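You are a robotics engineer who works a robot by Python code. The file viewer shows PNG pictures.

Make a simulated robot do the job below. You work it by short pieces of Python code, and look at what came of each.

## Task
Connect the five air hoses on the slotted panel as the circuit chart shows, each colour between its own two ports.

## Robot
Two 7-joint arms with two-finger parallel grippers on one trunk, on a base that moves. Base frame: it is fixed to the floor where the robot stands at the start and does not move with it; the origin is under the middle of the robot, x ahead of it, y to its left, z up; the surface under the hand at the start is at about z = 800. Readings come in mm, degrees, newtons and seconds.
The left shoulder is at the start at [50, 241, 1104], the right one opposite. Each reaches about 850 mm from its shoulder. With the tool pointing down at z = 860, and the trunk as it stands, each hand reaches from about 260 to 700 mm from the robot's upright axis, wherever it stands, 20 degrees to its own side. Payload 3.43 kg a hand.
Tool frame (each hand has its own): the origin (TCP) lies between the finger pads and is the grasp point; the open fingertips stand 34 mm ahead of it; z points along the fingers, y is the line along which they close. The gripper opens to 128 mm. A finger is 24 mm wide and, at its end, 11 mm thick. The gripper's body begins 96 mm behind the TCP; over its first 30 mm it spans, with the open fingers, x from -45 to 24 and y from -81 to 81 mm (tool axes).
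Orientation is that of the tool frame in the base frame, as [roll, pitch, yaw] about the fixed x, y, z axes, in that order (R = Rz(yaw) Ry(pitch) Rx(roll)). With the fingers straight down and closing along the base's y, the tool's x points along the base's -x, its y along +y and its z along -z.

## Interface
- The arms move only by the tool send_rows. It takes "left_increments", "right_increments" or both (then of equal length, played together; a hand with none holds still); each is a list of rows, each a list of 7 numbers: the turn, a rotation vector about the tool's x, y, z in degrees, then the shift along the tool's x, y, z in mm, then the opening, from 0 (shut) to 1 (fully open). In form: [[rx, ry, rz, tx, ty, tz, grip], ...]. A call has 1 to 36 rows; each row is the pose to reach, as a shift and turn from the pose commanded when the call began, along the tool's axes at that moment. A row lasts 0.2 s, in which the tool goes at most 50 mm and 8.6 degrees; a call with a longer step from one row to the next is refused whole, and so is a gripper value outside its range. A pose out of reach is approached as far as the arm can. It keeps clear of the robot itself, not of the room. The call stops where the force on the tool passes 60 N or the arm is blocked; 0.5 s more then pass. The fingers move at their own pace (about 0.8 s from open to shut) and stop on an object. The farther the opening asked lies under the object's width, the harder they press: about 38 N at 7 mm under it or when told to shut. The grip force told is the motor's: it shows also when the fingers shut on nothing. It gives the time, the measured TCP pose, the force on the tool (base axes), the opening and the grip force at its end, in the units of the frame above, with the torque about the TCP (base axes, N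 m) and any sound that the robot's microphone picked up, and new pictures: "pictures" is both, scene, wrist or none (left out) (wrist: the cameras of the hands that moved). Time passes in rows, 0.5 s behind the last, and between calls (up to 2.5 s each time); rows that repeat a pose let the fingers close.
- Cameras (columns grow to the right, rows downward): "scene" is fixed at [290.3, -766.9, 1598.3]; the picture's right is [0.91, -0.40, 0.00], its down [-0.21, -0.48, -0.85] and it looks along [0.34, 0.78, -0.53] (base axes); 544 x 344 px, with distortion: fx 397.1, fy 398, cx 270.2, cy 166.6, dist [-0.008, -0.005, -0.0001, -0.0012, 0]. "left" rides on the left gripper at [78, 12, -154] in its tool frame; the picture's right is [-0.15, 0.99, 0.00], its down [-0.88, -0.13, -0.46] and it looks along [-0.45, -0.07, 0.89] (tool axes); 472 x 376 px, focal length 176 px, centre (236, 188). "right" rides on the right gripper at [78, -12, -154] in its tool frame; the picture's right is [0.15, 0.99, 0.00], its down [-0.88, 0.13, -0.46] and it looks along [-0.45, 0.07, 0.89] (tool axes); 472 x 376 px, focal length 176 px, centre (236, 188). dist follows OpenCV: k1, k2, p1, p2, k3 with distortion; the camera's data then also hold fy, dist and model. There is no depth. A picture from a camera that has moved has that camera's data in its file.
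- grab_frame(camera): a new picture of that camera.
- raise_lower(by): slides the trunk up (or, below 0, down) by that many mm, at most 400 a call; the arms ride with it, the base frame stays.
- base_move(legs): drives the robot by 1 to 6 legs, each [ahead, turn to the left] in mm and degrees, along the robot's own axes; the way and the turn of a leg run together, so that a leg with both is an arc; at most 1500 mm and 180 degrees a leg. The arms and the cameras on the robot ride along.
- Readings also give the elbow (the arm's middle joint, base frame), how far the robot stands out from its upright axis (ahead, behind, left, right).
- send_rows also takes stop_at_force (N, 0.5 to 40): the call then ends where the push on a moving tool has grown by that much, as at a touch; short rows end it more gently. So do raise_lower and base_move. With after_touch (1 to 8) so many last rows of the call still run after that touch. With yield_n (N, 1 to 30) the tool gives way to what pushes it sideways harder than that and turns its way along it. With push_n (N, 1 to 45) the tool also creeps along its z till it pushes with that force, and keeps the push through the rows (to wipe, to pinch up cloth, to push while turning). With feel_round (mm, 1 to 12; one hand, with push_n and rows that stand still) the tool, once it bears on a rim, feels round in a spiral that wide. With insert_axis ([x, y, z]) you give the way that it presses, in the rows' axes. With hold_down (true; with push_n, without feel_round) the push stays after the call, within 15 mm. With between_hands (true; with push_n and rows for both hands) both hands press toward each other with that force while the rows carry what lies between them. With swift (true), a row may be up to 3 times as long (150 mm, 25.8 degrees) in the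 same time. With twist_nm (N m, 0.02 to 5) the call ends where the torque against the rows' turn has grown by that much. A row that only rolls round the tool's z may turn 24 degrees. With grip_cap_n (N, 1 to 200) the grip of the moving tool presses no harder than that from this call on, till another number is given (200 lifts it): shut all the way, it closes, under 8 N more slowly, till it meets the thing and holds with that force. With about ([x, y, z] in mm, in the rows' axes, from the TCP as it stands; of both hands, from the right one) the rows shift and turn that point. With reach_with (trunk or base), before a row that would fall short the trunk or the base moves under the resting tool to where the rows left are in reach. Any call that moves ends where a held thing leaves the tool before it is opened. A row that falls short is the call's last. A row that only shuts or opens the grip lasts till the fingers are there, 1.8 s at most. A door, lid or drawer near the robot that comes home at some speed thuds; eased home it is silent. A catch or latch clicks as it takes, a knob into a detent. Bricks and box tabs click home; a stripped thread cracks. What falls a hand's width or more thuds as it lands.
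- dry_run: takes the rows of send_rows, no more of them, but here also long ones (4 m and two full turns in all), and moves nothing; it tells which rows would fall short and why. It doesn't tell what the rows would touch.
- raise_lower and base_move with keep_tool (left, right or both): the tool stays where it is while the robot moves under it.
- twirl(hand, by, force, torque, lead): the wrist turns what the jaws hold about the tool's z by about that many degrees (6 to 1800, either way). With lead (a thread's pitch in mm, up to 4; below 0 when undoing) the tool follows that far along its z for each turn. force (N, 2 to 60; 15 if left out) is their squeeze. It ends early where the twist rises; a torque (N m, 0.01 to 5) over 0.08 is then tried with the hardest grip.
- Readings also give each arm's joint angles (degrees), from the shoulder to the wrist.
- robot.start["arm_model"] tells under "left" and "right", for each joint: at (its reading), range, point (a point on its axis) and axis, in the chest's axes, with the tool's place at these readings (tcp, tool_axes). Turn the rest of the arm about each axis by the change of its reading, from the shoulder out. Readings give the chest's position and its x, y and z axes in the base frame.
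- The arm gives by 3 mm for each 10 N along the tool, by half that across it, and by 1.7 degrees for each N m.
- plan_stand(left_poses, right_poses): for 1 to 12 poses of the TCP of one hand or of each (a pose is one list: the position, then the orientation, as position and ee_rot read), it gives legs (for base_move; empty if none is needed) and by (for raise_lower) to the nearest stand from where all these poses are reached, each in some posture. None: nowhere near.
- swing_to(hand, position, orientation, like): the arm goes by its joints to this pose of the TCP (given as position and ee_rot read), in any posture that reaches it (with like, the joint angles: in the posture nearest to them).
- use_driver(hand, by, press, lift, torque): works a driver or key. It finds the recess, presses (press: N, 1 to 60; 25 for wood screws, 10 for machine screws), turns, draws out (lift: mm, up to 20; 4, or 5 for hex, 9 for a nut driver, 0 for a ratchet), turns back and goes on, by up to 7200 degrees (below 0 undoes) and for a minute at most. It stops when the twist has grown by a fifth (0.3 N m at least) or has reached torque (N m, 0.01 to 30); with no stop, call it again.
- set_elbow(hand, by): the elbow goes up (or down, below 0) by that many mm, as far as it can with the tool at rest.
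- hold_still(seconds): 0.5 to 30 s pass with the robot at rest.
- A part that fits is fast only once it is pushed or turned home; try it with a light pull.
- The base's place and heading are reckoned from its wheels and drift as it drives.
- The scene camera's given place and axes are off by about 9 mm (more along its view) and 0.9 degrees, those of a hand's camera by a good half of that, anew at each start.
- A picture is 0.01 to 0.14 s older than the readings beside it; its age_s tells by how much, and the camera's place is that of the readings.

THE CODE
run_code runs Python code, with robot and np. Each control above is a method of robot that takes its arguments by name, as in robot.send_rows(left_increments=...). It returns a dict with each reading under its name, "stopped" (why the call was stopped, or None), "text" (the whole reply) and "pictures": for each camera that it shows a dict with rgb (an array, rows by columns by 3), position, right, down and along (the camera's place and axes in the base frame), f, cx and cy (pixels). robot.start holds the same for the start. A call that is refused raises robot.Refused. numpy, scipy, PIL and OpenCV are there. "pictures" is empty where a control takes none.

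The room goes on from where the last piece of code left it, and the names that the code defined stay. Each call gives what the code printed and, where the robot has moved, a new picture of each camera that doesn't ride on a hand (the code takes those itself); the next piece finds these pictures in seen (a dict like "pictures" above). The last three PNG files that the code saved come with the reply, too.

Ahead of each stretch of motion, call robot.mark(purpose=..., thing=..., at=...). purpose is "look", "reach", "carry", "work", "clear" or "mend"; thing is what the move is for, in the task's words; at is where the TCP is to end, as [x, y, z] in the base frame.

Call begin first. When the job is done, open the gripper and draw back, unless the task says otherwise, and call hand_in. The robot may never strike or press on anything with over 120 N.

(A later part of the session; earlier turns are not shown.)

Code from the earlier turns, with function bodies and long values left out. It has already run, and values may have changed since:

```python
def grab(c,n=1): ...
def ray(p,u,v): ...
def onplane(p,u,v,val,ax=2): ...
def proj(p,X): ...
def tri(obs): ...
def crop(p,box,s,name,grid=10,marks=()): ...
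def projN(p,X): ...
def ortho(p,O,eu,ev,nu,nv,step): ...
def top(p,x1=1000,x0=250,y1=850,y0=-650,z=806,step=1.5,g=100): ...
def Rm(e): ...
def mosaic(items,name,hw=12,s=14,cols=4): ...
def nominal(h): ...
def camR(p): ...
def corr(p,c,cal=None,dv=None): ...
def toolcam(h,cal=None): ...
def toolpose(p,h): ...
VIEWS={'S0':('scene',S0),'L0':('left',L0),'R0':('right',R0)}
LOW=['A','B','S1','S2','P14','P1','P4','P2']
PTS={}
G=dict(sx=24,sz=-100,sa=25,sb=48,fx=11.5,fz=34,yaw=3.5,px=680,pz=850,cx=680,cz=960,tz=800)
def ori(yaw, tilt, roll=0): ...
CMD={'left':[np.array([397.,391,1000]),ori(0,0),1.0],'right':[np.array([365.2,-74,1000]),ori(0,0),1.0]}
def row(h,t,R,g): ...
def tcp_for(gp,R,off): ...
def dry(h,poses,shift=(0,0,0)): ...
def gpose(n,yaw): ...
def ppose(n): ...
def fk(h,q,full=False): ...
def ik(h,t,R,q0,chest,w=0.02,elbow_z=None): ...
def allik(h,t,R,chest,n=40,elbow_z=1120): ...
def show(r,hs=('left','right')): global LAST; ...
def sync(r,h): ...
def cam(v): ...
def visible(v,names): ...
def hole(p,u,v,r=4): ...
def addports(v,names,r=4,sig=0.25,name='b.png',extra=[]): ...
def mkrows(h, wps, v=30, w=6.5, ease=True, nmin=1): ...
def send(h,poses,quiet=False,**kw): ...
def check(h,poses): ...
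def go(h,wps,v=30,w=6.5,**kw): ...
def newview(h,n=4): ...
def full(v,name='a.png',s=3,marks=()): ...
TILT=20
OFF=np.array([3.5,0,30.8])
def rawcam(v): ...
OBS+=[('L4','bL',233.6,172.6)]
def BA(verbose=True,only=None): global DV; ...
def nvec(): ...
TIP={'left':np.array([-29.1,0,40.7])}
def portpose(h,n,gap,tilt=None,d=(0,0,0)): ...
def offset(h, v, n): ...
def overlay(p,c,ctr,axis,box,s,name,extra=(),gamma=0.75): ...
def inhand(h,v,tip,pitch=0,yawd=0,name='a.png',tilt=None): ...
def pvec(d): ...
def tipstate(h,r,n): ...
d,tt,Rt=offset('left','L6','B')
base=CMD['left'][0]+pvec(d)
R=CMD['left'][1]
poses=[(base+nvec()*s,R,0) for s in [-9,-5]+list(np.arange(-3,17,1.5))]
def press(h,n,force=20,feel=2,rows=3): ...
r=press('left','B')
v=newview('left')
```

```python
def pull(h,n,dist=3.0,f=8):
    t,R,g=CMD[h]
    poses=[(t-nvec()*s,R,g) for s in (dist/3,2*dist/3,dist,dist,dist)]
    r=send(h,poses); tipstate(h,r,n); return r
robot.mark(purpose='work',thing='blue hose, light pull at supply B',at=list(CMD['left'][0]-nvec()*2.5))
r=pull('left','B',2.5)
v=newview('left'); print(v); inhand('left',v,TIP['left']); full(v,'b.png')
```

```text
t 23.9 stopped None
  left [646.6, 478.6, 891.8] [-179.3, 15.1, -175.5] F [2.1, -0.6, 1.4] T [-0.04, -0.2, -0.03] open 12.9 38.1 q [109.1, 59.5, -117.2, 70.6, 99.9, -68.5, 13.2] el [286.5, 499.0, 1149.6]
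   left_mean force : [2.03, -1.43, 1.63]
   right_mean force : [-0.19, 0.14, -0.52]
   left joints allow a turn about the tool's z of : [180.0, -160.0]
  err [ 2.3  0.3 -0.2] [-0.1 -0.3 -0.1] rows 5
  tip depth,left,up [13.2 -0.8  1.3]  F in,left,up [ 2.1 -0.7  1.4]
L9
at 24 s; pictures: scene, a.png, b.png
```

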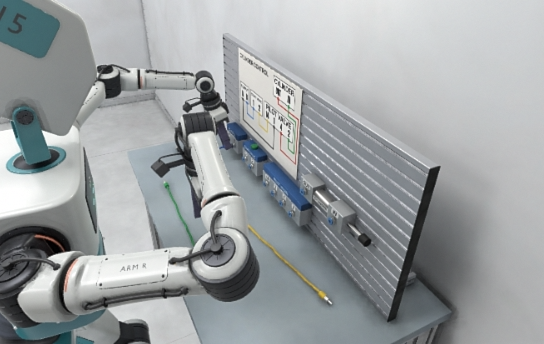

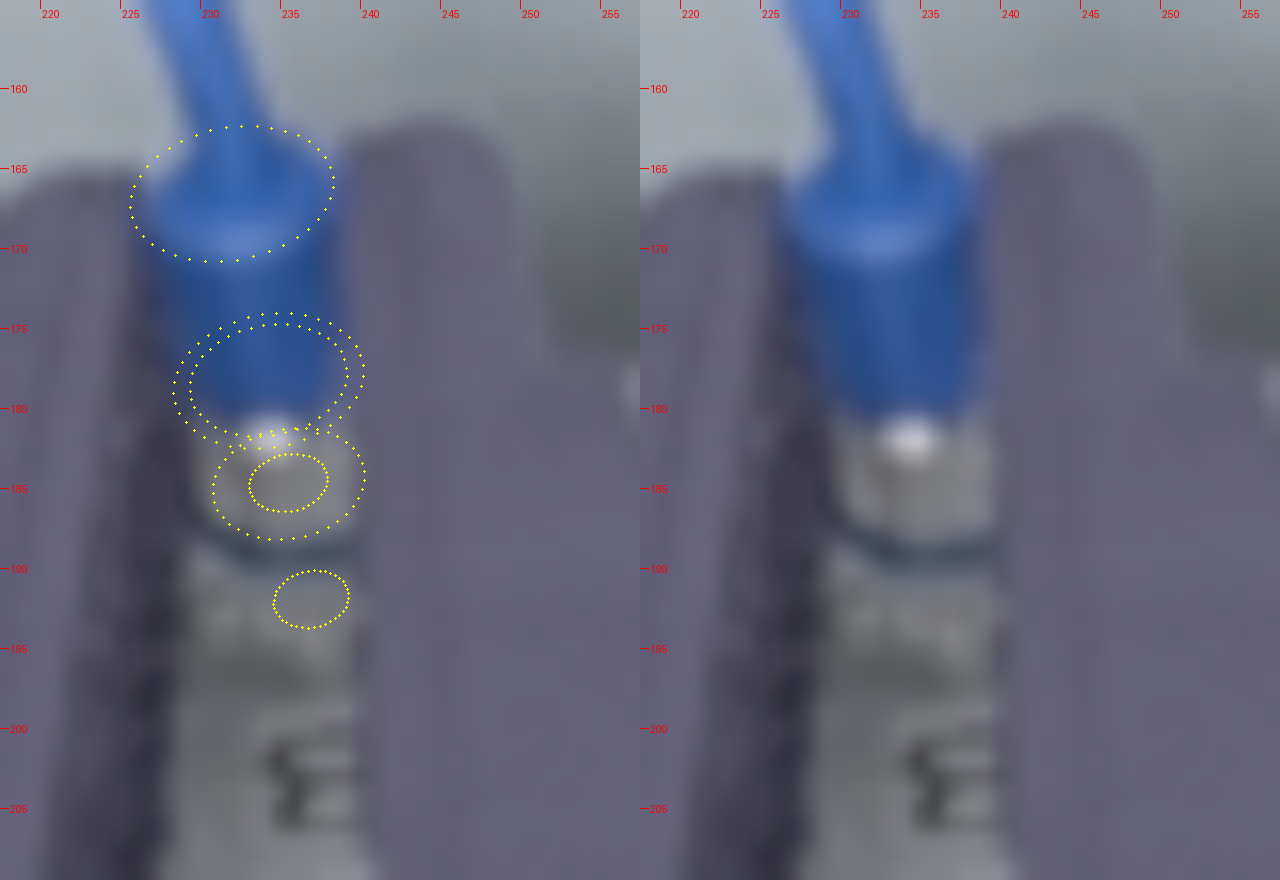

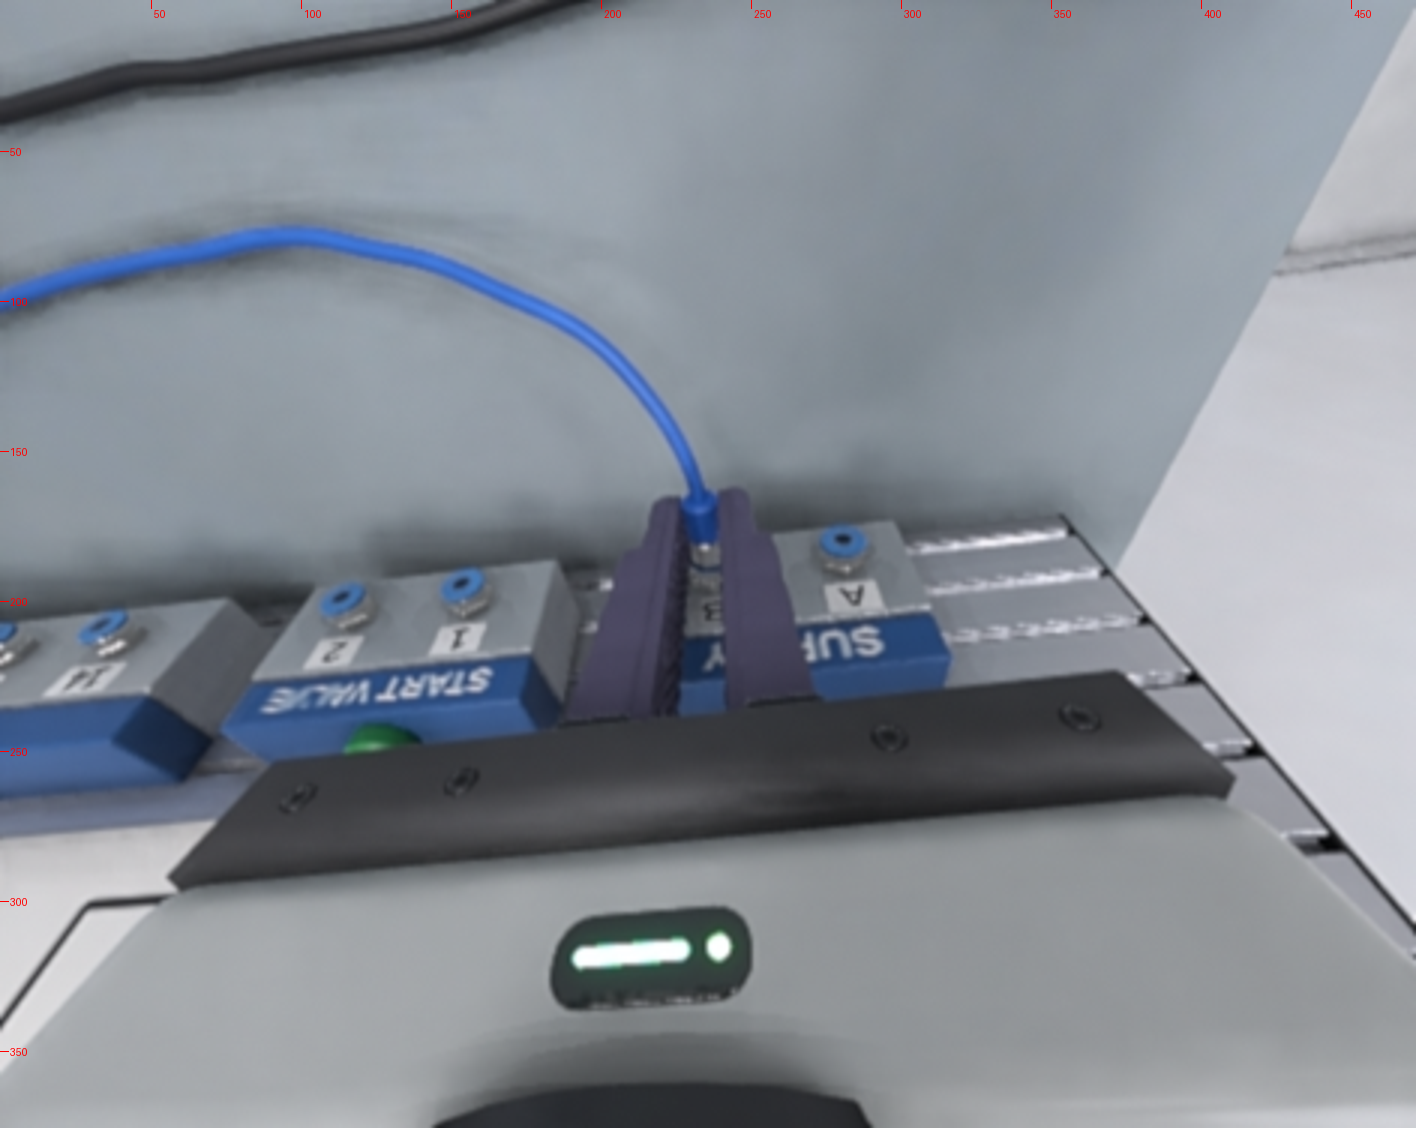

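```python
r=pull('left','B',2.5)
R2=grab('right',4); crop(R2,(0,0,472,376),3,'b.png',grid=50)
```

```text
t 25.0 stopped None
  left [646.3, 478.4, 891.5] [-179.3, 15.5, -175.5] F [7.3, 1.6, 1.4] T [0.03, -0.35, 0.0] open 12.9 38.4 q [109.3, 60.0, -117.2, 71.5, 99.2, -68.0, 13.8] el [283.5, 502.7, 1149.8]
   left_mean force : [7.49, 1.64, 0.69]
   right_mean force : [0.45, -0.14, -0.76]
   left joints allow a turn about the tool's z of : [180.0, -160.0]
  err [ 4.5  0.3 -0.5] [-0.  -0.7 -0.1] rows 5
  tip depth,left,up [13.1 -1.   1.3]  F in,left,up [7.4 1.1 1.4]
at 25 s; pictures: scene, b.png
```

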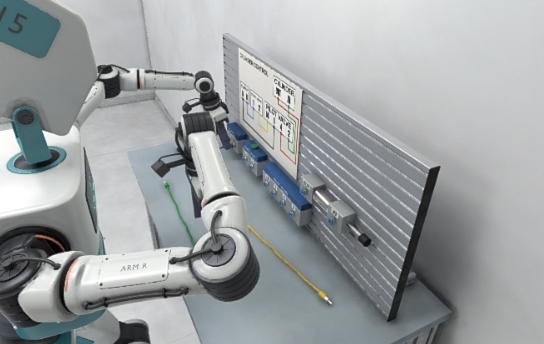

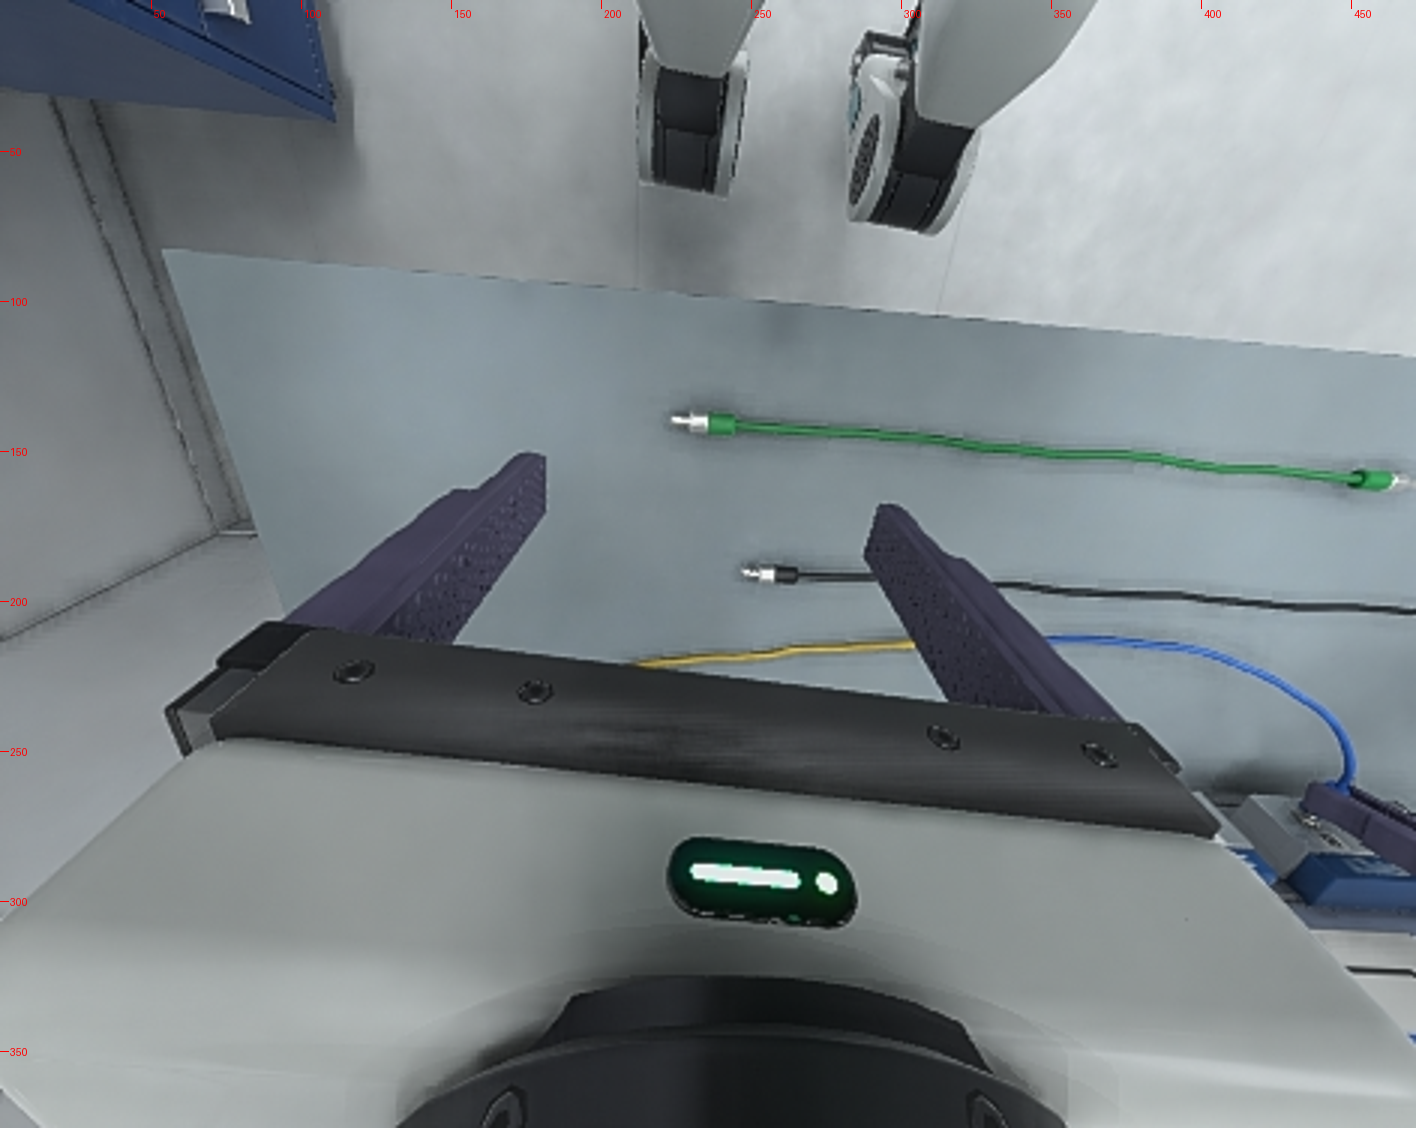

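```python
def release(h,ease=3.0,g=0.24):
    t,R,_=CMD[h]; t=t+nvec()*ease
    return send(h,[(t,R,0.0),(t,R,g),(t,R,g),(t,R,g)],quiet=True)
robot.mark(purpose='clear',thing='blue hose, left plug',at=list(CMD['left'][0]+[-15,0,50]))
r=release('left'); show(r,('left',))
t0,R0_,_=CMD['left']
R=ori(-86,TILT); t=tcp_for([590,165,807+65],R,OFF)
robot.mark(purpose='reach',thing='blue hose, right plug',at=list(tcp_for([590,160,807],R,OFF)))
r=go('left',[(t0+[-12,0,38],R0_,0.26),(np.array([600,340,940]),ori(-40,TILT),0.26),(t,R,0.26)])
v=newview('left'); print(v); full(v)
```

```text
t 26.3 stopped None
  left [646.0, 477.6, 889.7] [-179.4, 14.4, -175.4] F [0.2, 0.4, -0.2] T [0.01, -0.01, -0.01] open 30.6 0.1 q [108.9, 59.1, -117.2, 70.2, 100.0, -69.1, 13.2] el [285.9, 496.2, 1151.3]
   left_mean force : [-0.07, -0.12, 0.32]
   right_mean force : [0.26, -0.22, 0.16]
   left joints allow a turn about the tool's z of : [180.0, -160.0]
t 30.1 stopped None
  left [589.6, 172.5, 903.3] [-179.5, 20.0, 93.9] F [-1.0, -0.3, -0.6] T [-0.01, 0.01, 0.02] open 33.0 0.0 q [102.9, 43.6, -105.3, 88.0, 114.4, -70.2, -47.0] el [353.5, 440.9, 1154.7]
   left joints allow a turn about the tool's z of : [130.0, -230.0]
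  err [0.1 0.3 1.2] [-0.   0.5 -0.3] rows 17
L10
at 30 s; pictures: scene, a.png
```

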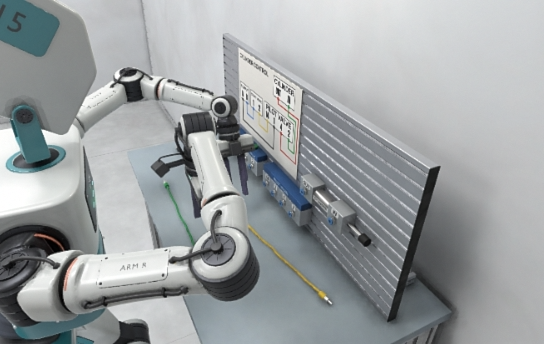

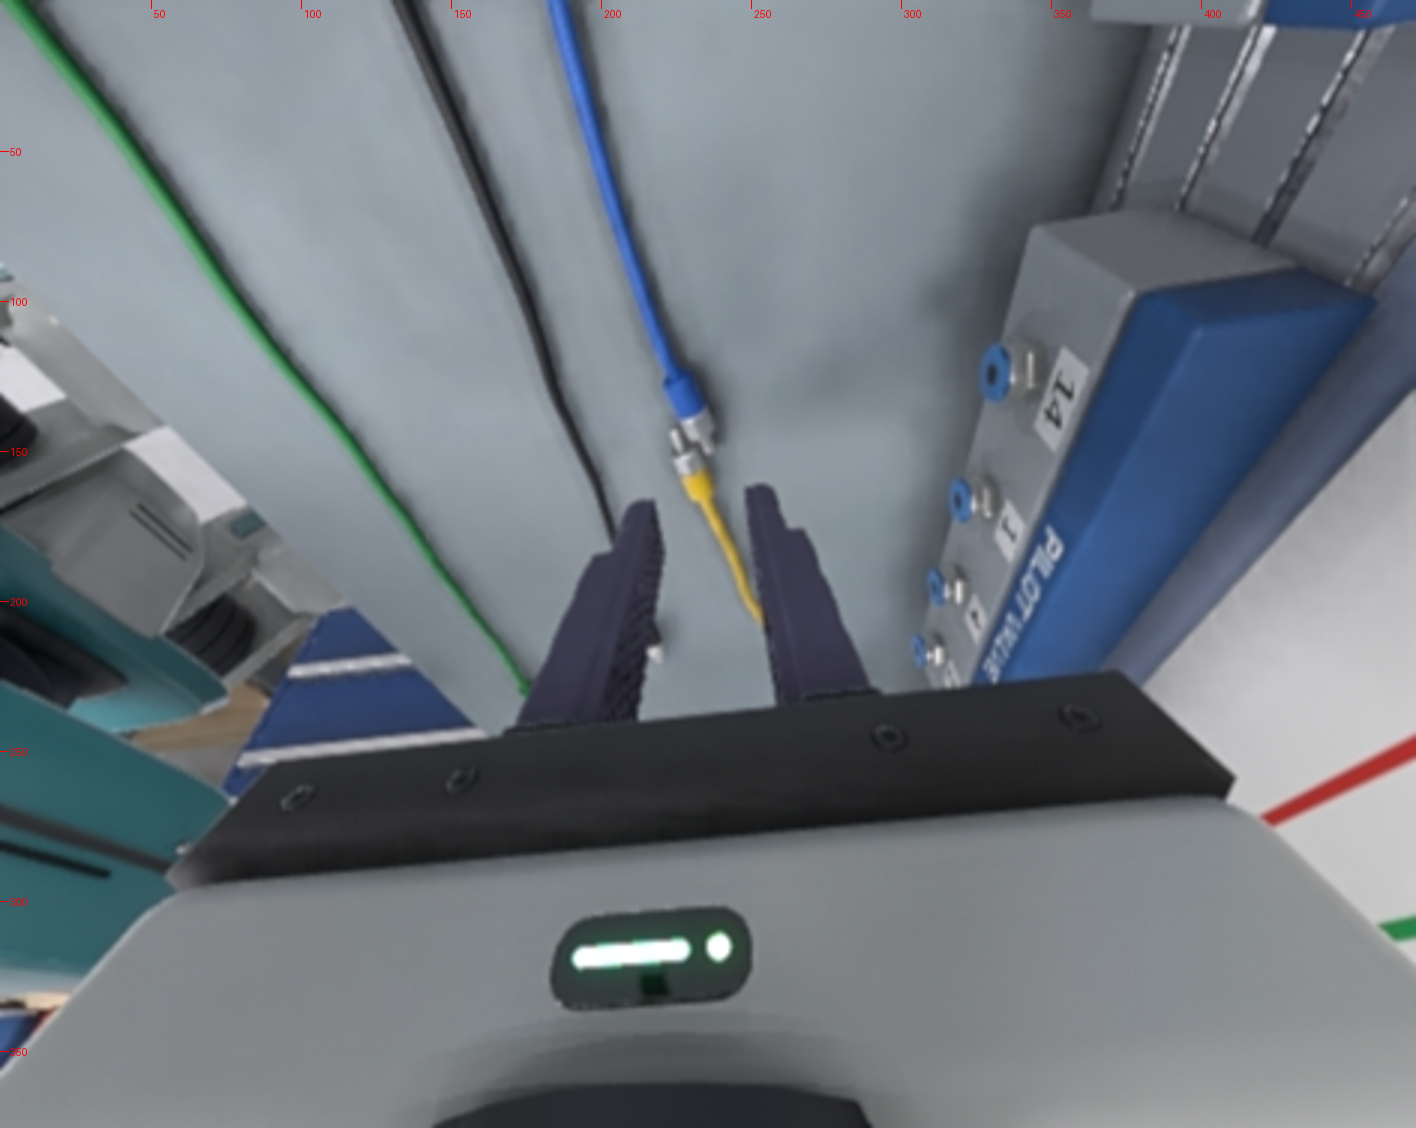

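```python
p=VIEWS['L10'][1]
crop(p,(205,110,260,180),14,'a.png',grid=5)
crop(p,(0,310,50,376),12,'c.png')
addports('L10',['P14','P1','P4','P2'],r=4.5)
c=rawcam('L10'); o,d=ray(c,14,338); print(o,d)
```

```text
P14 pred-meas [-0.7 -2.4]
P1 pred-meas [-0.3 -1.9]
P4 pred-meas [-0.6  0.5]
P2 pred-meas [-1.7  2.3]
[ 596.40188677  298.7916614  1023.86041899] [-0.73812238 -0.67181515 -0.06196576]
at 30 s; pictures: a.png, c.png, b.png
```

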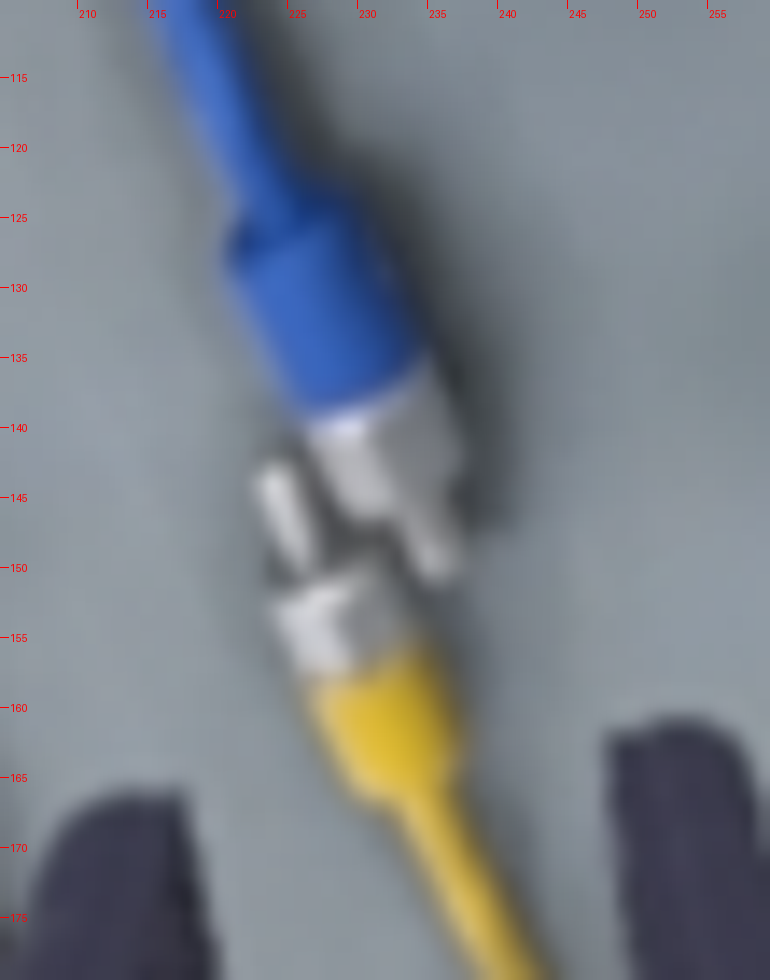

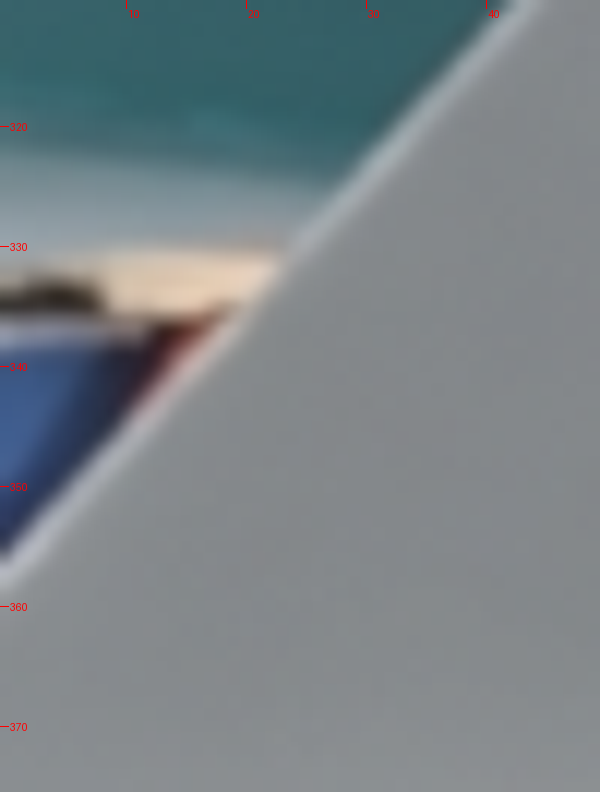

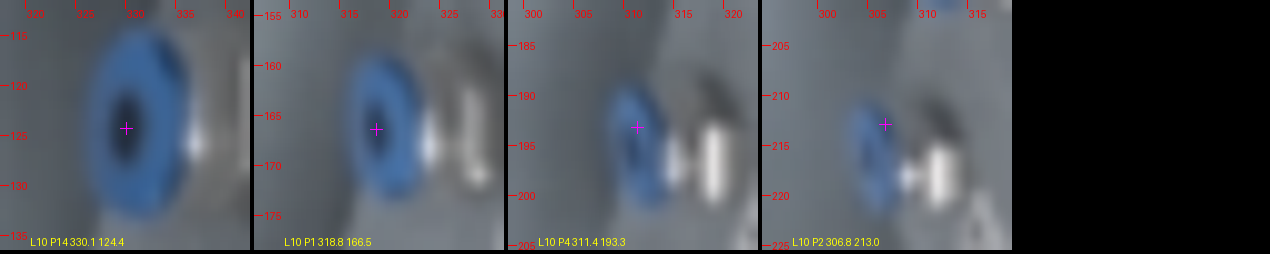

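```python
def setobs(v,n,u,w,sig=0.35):
    OBS[:]=[o for o in OBS if not(o[0]==v and o[1]==n)]; OBS.append((v,n,u,w,sig))
setobs('L10','P4',311.0,195.3); setobs('L10','P2',305.2,216.2)
BA(only=LOW)
def plugfit(v,s_uv,t_uv,name='a.png',z=806.8,box=None):
    c=cam(v); a=onplane(c,*s_uv,z); b=onplane(c,*t_uv,z); yw=np.degrees(np.arctan2(b[1]-a[1],b[0]-a[0]))
    print('sleeve',a.round(1),'len',np.linalg.norm(b-a).round(1),'yaw',round(yw,1))
    if name:
        m=(np.array(s_uv)+t_uv)/2; overlay(VIEWS[v][1],c,a,b-a,box or (int(m[0]-25),int(m[1]-30),int(m[0]+25),int(m[1]+25)),14,name)
    return a,yw
a,yw=plugfit('L10',(227.6,131.0),(235.5,149.7))
ya,yyw=plugfit('L10',(231.9,161.2),(223.8,143.7),'b.png')
ytip=onplane(cam('L10'),223.6,143.3,806.8); e=np.array([np.cos(np.radians(yw)),np.sin(np.radians(yw)),0]); print('yellow tip ahead, left',(ytip-a)@e,(ytip-a)@[-e[1],e[0],0])
```

```text
res left f-- [0.9 0.2]
cost 43.1 {'left': array([ 1.37,  1.59, -1.61, -0.17,  0.17, -0.29]), 'right': array([-1.65,  6.47, -4.69, -0.29,  0.19, -0.1 ]), 'scene': array([ 0.34,  3.79,  9.73, -0.65, -0.36, -1.65])}
{'sx': (23.87, 1.01), 'sz': (-106.24, 1.16), 'sa': (28.47, 0.5), 'sb': (51.89, 0.9), 'fx': (11.32, 0.17), 'fz': (32.55, 0.77), 'yaw': (4.14, 0.12), 'px': (706.86, 0.78), 'pz': (859.18, 0.77), 'cx': (708.07, 1.13), 'cz': (973.04, 0.95), 'tz': (799.96, 0.46), 'dx': (0.83, 0.93), 'dy': (0.66, 0.92), 'dth': (0.01, 0.09)}
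A [668.3 533.3 859.2] [0.8 0.8 0.8]
B [672.2 479.8 859.2] [0.7 0.7 0.8]
S1 [679.6 374.2 859.3] [0.6 0.5 0.8]
S2 [683.7 320.4 859.1] [0.6 0.5 0.8]
P14 [691.8 207.3 859.2] [0.6 0.6 0.8]
P1 [696.  151.4 859.1] [0.6 0.7 0.8]
P4 [700.   95.8 859.1] [0.7 0.8 0.8]
P2 [703.9  39.8 859.1] [0.8 1.3 0.8]
sleeve [585.8 180.3 806.8] len 31.8 yaw -74.6
sleeve [587.3 129.  806.8] len 33.4 yaw 105.2
yellow tip ahead, left 15.641174631349125 -12.148973483894093
at 30 s; pictures: a.png, b.png
```

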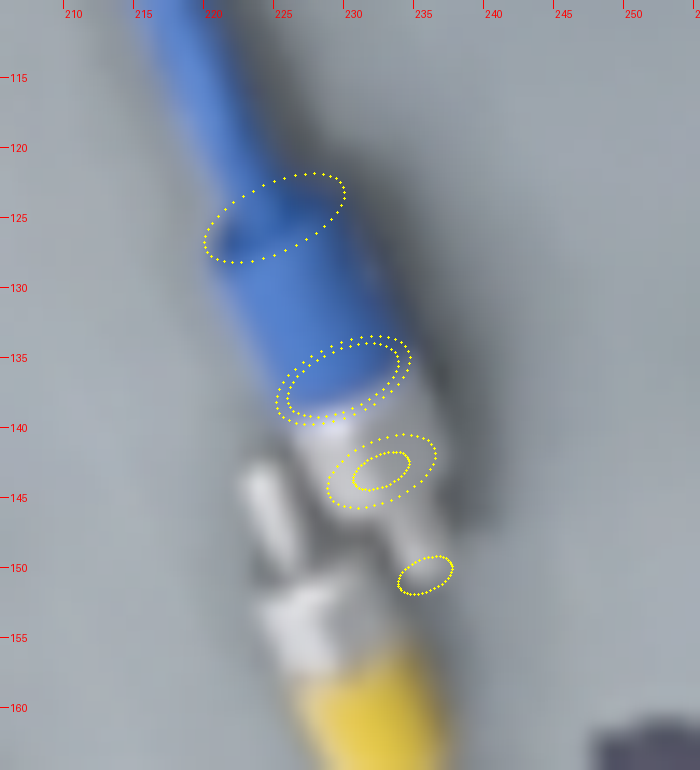

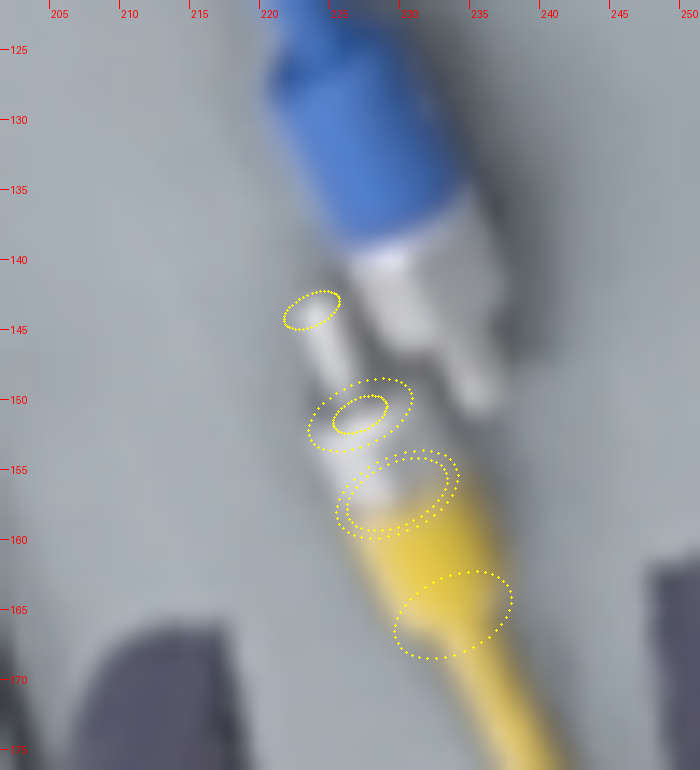

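```python
PLUG=[(-9,6.8),(9,6.8),(20,6.5),(20,3),(33.5,3)]
def grasp(h,a,yw,back=0,z=837.0,g=0.24):
    R=ori(yw,TILT); e=np.array([np.cos(np.radians(yw)),np.sin(np.radians(yw)),0])
    t=tcp_for(np.array(a)-e*back,R,OFF); t[2]=z
    poses=mkrows(h,[(t+[0,0,18]-3*e,R,g),(t,R,g)],v=14)+[(t,R,g),(t,R,0.0)]
    assert check(h,poses)
    r=send(h,poses); return r
robot.mark(purpose='reach',thing='blue hose, right plug',at=[float(a[0]),float(a[1]),837])
r=grasp('left',a+[0,-0.5,0],yw,back=2.5)
v=newview('left'); print(v); inhand('left',v,[-30.6,-0.6,41.2])
```

```text
t 32.6 stopped None
  left [584.1, 190.1, 837.1] [-179.7, 20.2, 105.6] F [0.3, 0.0, 0.3] T [0.02, 0.03, -0.01] open 12.8 37.3 q [98.6, 47.7, -110.3, 93.7, 106.9, -58.8, -34.7] el [346.1, 459.1, 1130.5]
   left_mean force : [0.05, -0.22, 0.24]
   right_mean force : [0.05, 0.04, 0.05]
   left joints allow a turn about the tool's z of : [140.0, -220.0]
  err [0.9 0.9 0.1] [-0.3  0.2  0.1] rows 9
L11
at 33 s; pictures: scene, a.png
```

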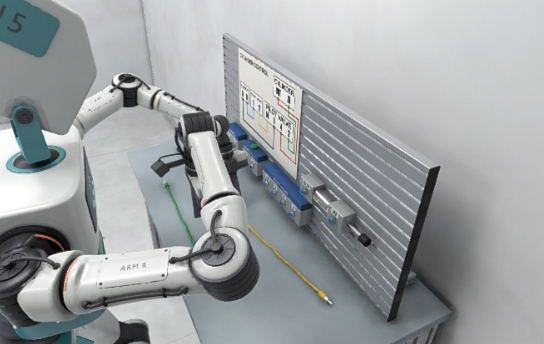

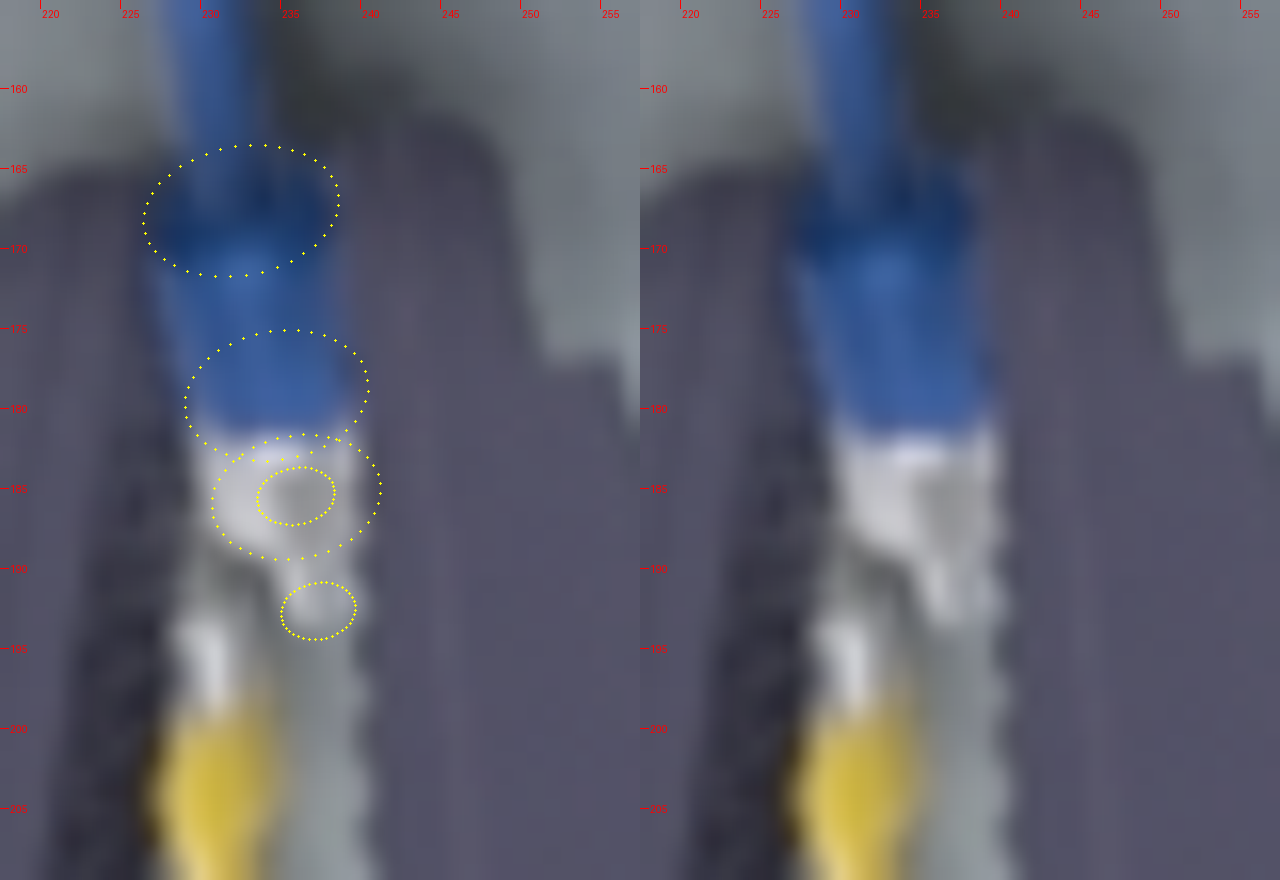

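```python
TIP['left']=np.array([-30.3,-0.6,41.1])
def look_at_port(h,n,others,r=4.5):
    v=newview(h); print(v); addports(v,others,r=r); BA(verbose=False)
    d,tt,Rt=offset(h,v,n); print('offset in,left,up',d.round(1),'dv',DV[v].round(1))
    return v,d
t1,R1_=portpose('left','S1',12); t0,R0_,_=CMD['left']
robot.mark(purpose='carry',thing='blue hose, right plug to start valve 1',at=list(portpose('left','S1',-13)[0]))
wps=[(t0+[-2,6,30],ori(-73,TILT),0),(np.array([590,280,900]),ori(-38,TILT),0),(t1+[-16,-16,4],ori(-3,TILT),0),(t1,R1_,0)]
r=go('left',wps,v=25,w=6.5)
v,d=look_at_port('left','S1',['A','S2','P14','P1'])
inhand('left',v,TIP['left']); full(v,'c.png')
```

```text
t 36.1 stopped None
  left [626.9, 370.2, 884.5] [-179.9, 19.9, -175.9] F [-0.1, 0.6, 0.0] T [-0.01, -0.03, 0.0] open 12.8 37.6 q [112.0, 60.0, -118.7, 94.6, 87.6, -63.9, 39.1] el [281.8, 501.8, 1157.4]
   left joints allow a turn about the tool's z of : [210.0, -130.0]
  err [ 1.7 -0.7 -3. ] [-0.1  0.1 -0.1] rows 15
L12
A pred-meas [-0.5  0. ]
S2 pred-meas [ 0.3 -0.2]
P14 pred-meas [-0.1 -0. ]
P1 pred-meas [-0.2 -0. ]
offset in,left,up [11.1  0.2  3. ] dv [ 0.1  0.1 -0.2 -0.   0.  -0. ]
at 36 s; pictures: scene, b.png, a.png, c.png
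```

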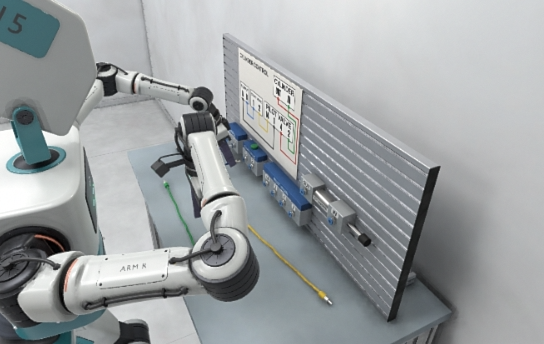

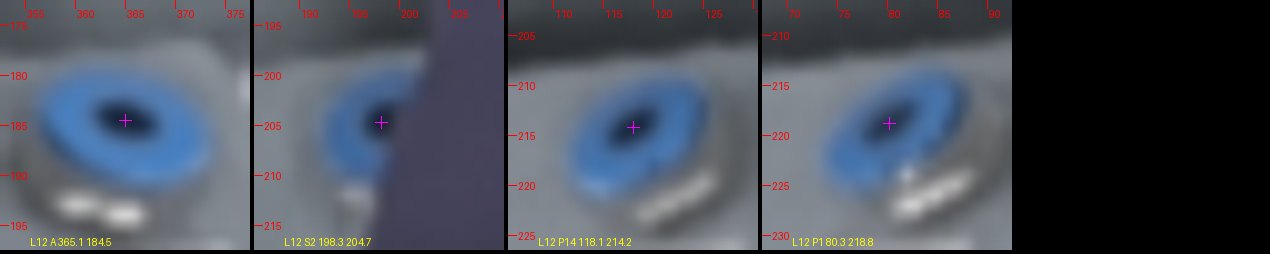

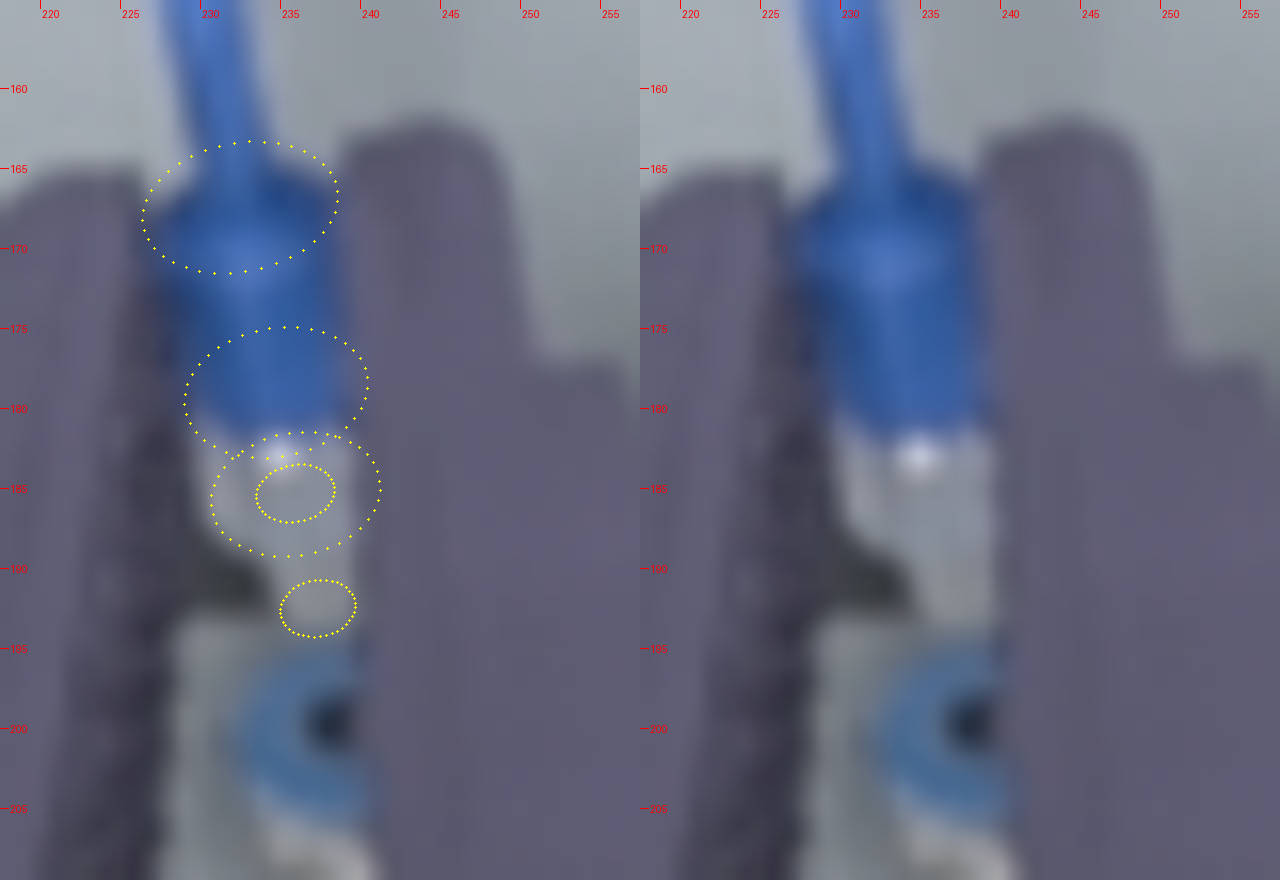

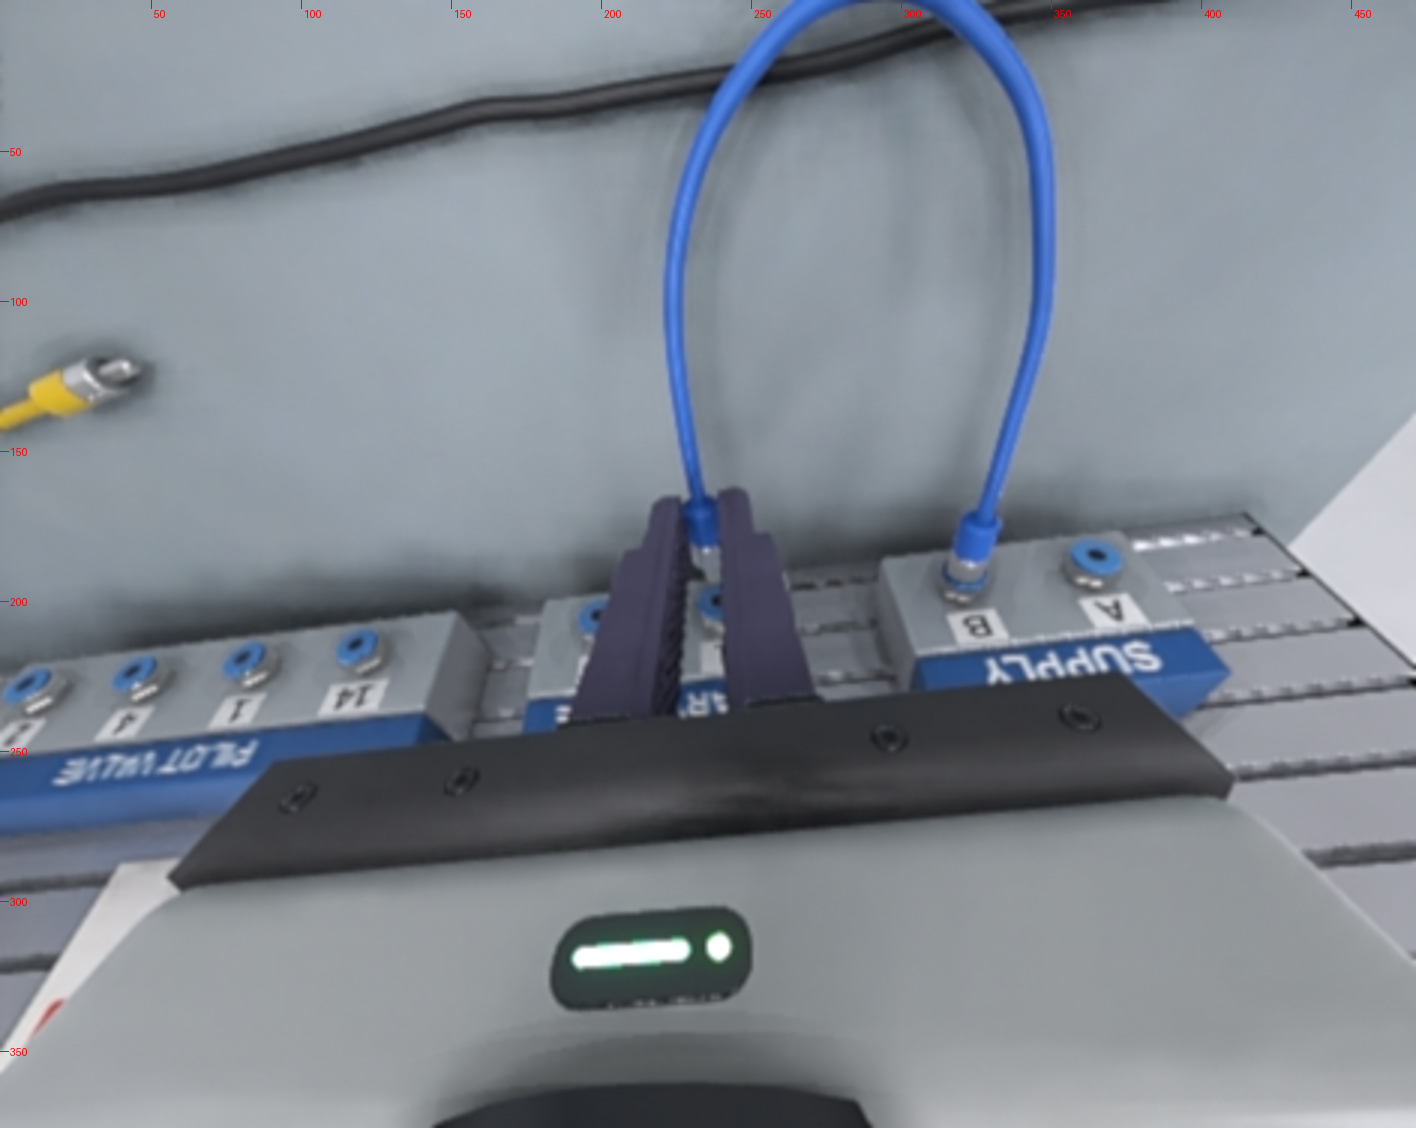

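```python
def insert(h,v,n,force=22,thing=''):
    d,tt,Rt=offset(h,v,n)
    CMD[h][0]=tt.copy(); CMD[h][1]=Rt.copy()
    R=ori(G['yaw'],TILT); base=PTS[n]-R@TIP[h]
    robot.mark(purpose='work',thing=thing,at=list(base+nvec()*13))
    ss=[s for s in (-8,-4.5) if s>-d[0]+1.5]+list(np.arange(-2,23.1,2.0))
    r=send(h,[(base+nvec()*s,R,0) for s in ss],stop_at_force=force); tipstate(h,r,n); return r
OBS[:]=[o for o in OBS if o[:2]!=('L12','S2')]
TIP['left']=np.array([-30.5,-0.8,41.1])
r=insert('left','L12','S1',thing='blue hose, right plug into start valve 1')
v=newview('left'); print(v); inhand('left',v,TIP['left'])
```

```text
t 39.4 stopped None
  left [649.7, 373.0, 890.0] [-179.9, 18.7, -176.0] F [-20.8, -2.7, 4.9] T [-0.03, 0.3, -0.04] open 12.8 37.8 q [110.2, 54.9, -118.2, 85.9, 92.0, -63.9, 34.3] el [303.0, 487.3, 1160.7]
   left joints allow a turn about the tool's z of : [200.0, -130.0]
   heard : snap
  err [-9.2 -0.5  2.5] [-0.2  1.3 -0.2] rows 15
  tip depth,left,up [12.1 -0.   1.6]  F in,left,up [-20.9  -1.2   4.9]
L13
at 39 s; pictures: scene, a.png
```

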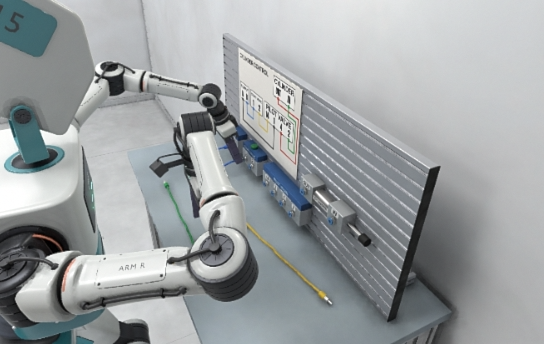

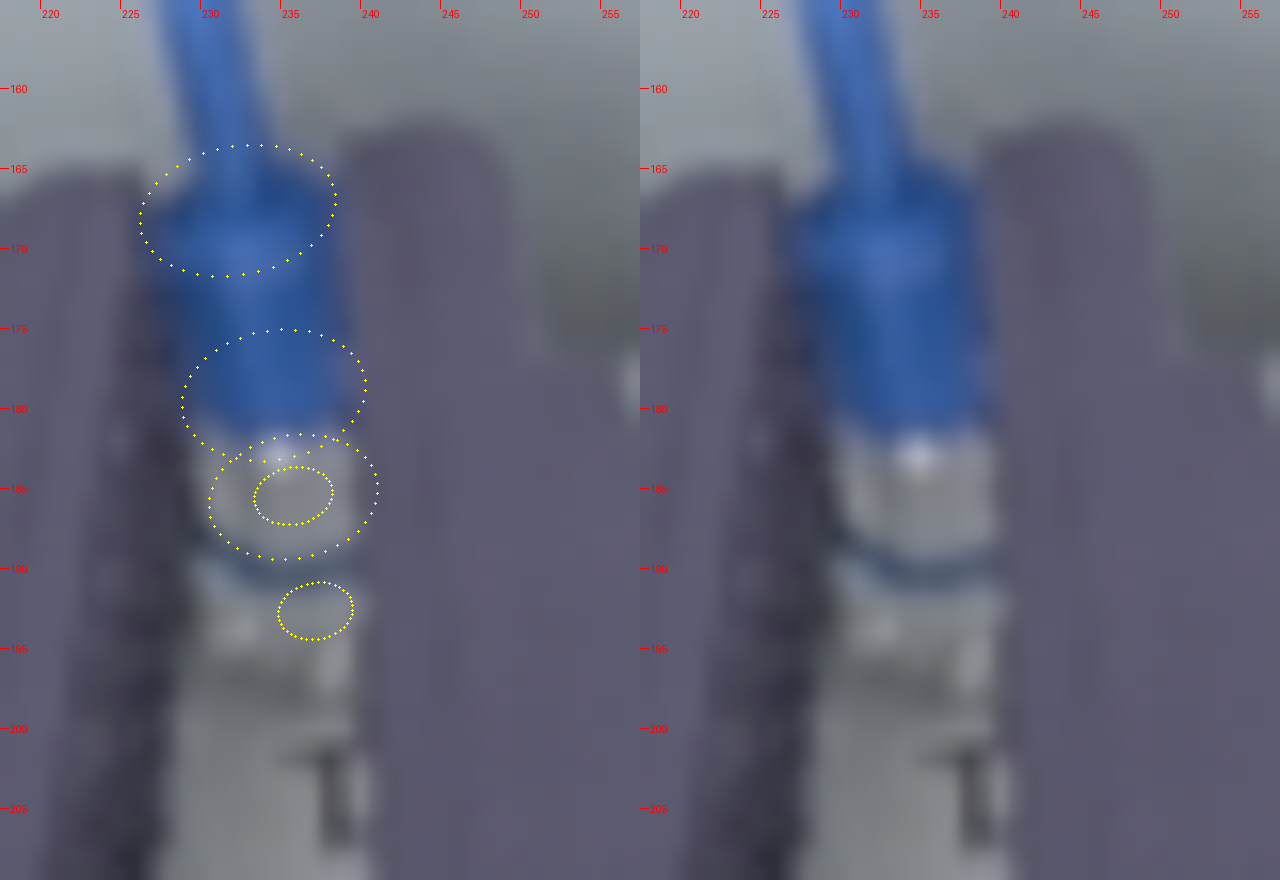

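```python
def pulltest(h,n,r,thing='',f=8.0,k=2.15):
    t,R,g=CMD[h]; Fin=np.array(r[h+'_contact_force'])@nvec(); dist=(f-Fin)/k
    robot.mark(purpose='work',thing=thing,at=list(np.array(r[h+'_position'])))
    poses=[(t-nvec()*dist*s,R,g) for s in (0.35,0.7,0.9,1,1,1)]
    r=send(h,poses); tipstate(h,r,n); return r
r=pulltest('left','S1',r,'blue hose, light pull at start valve 1')
```

```text
t 40.6 stopped None
  left [650.0, 370.9, 888.3] [-179.9, 20.4, -175.9] F [5.1, -1.1, -0.8] T [0.03, -0.15, -0.06] open 12.8 38.1 q [110.6, 56.7, -118.3, 88.8, 89.6, -62.7, 36.4] el [295.5, 490.0, 1158.2]
   left_mean force : [4.31, -0.16, -0.19]
   right_mean force : [-0.24, 0.09, 0.15]
   left joints allow a turn about the tool's z of : [200.0, -130.0]
  err [ 4.5 -1.6  0.8] [-0.1 -0.4 -0.1] rows 6
  tip depth,left,up [13.1 -2.1  1.1]  F in,left,up [ 5.  -1.5 -0.8]
at 41 s; pictures: scene
```

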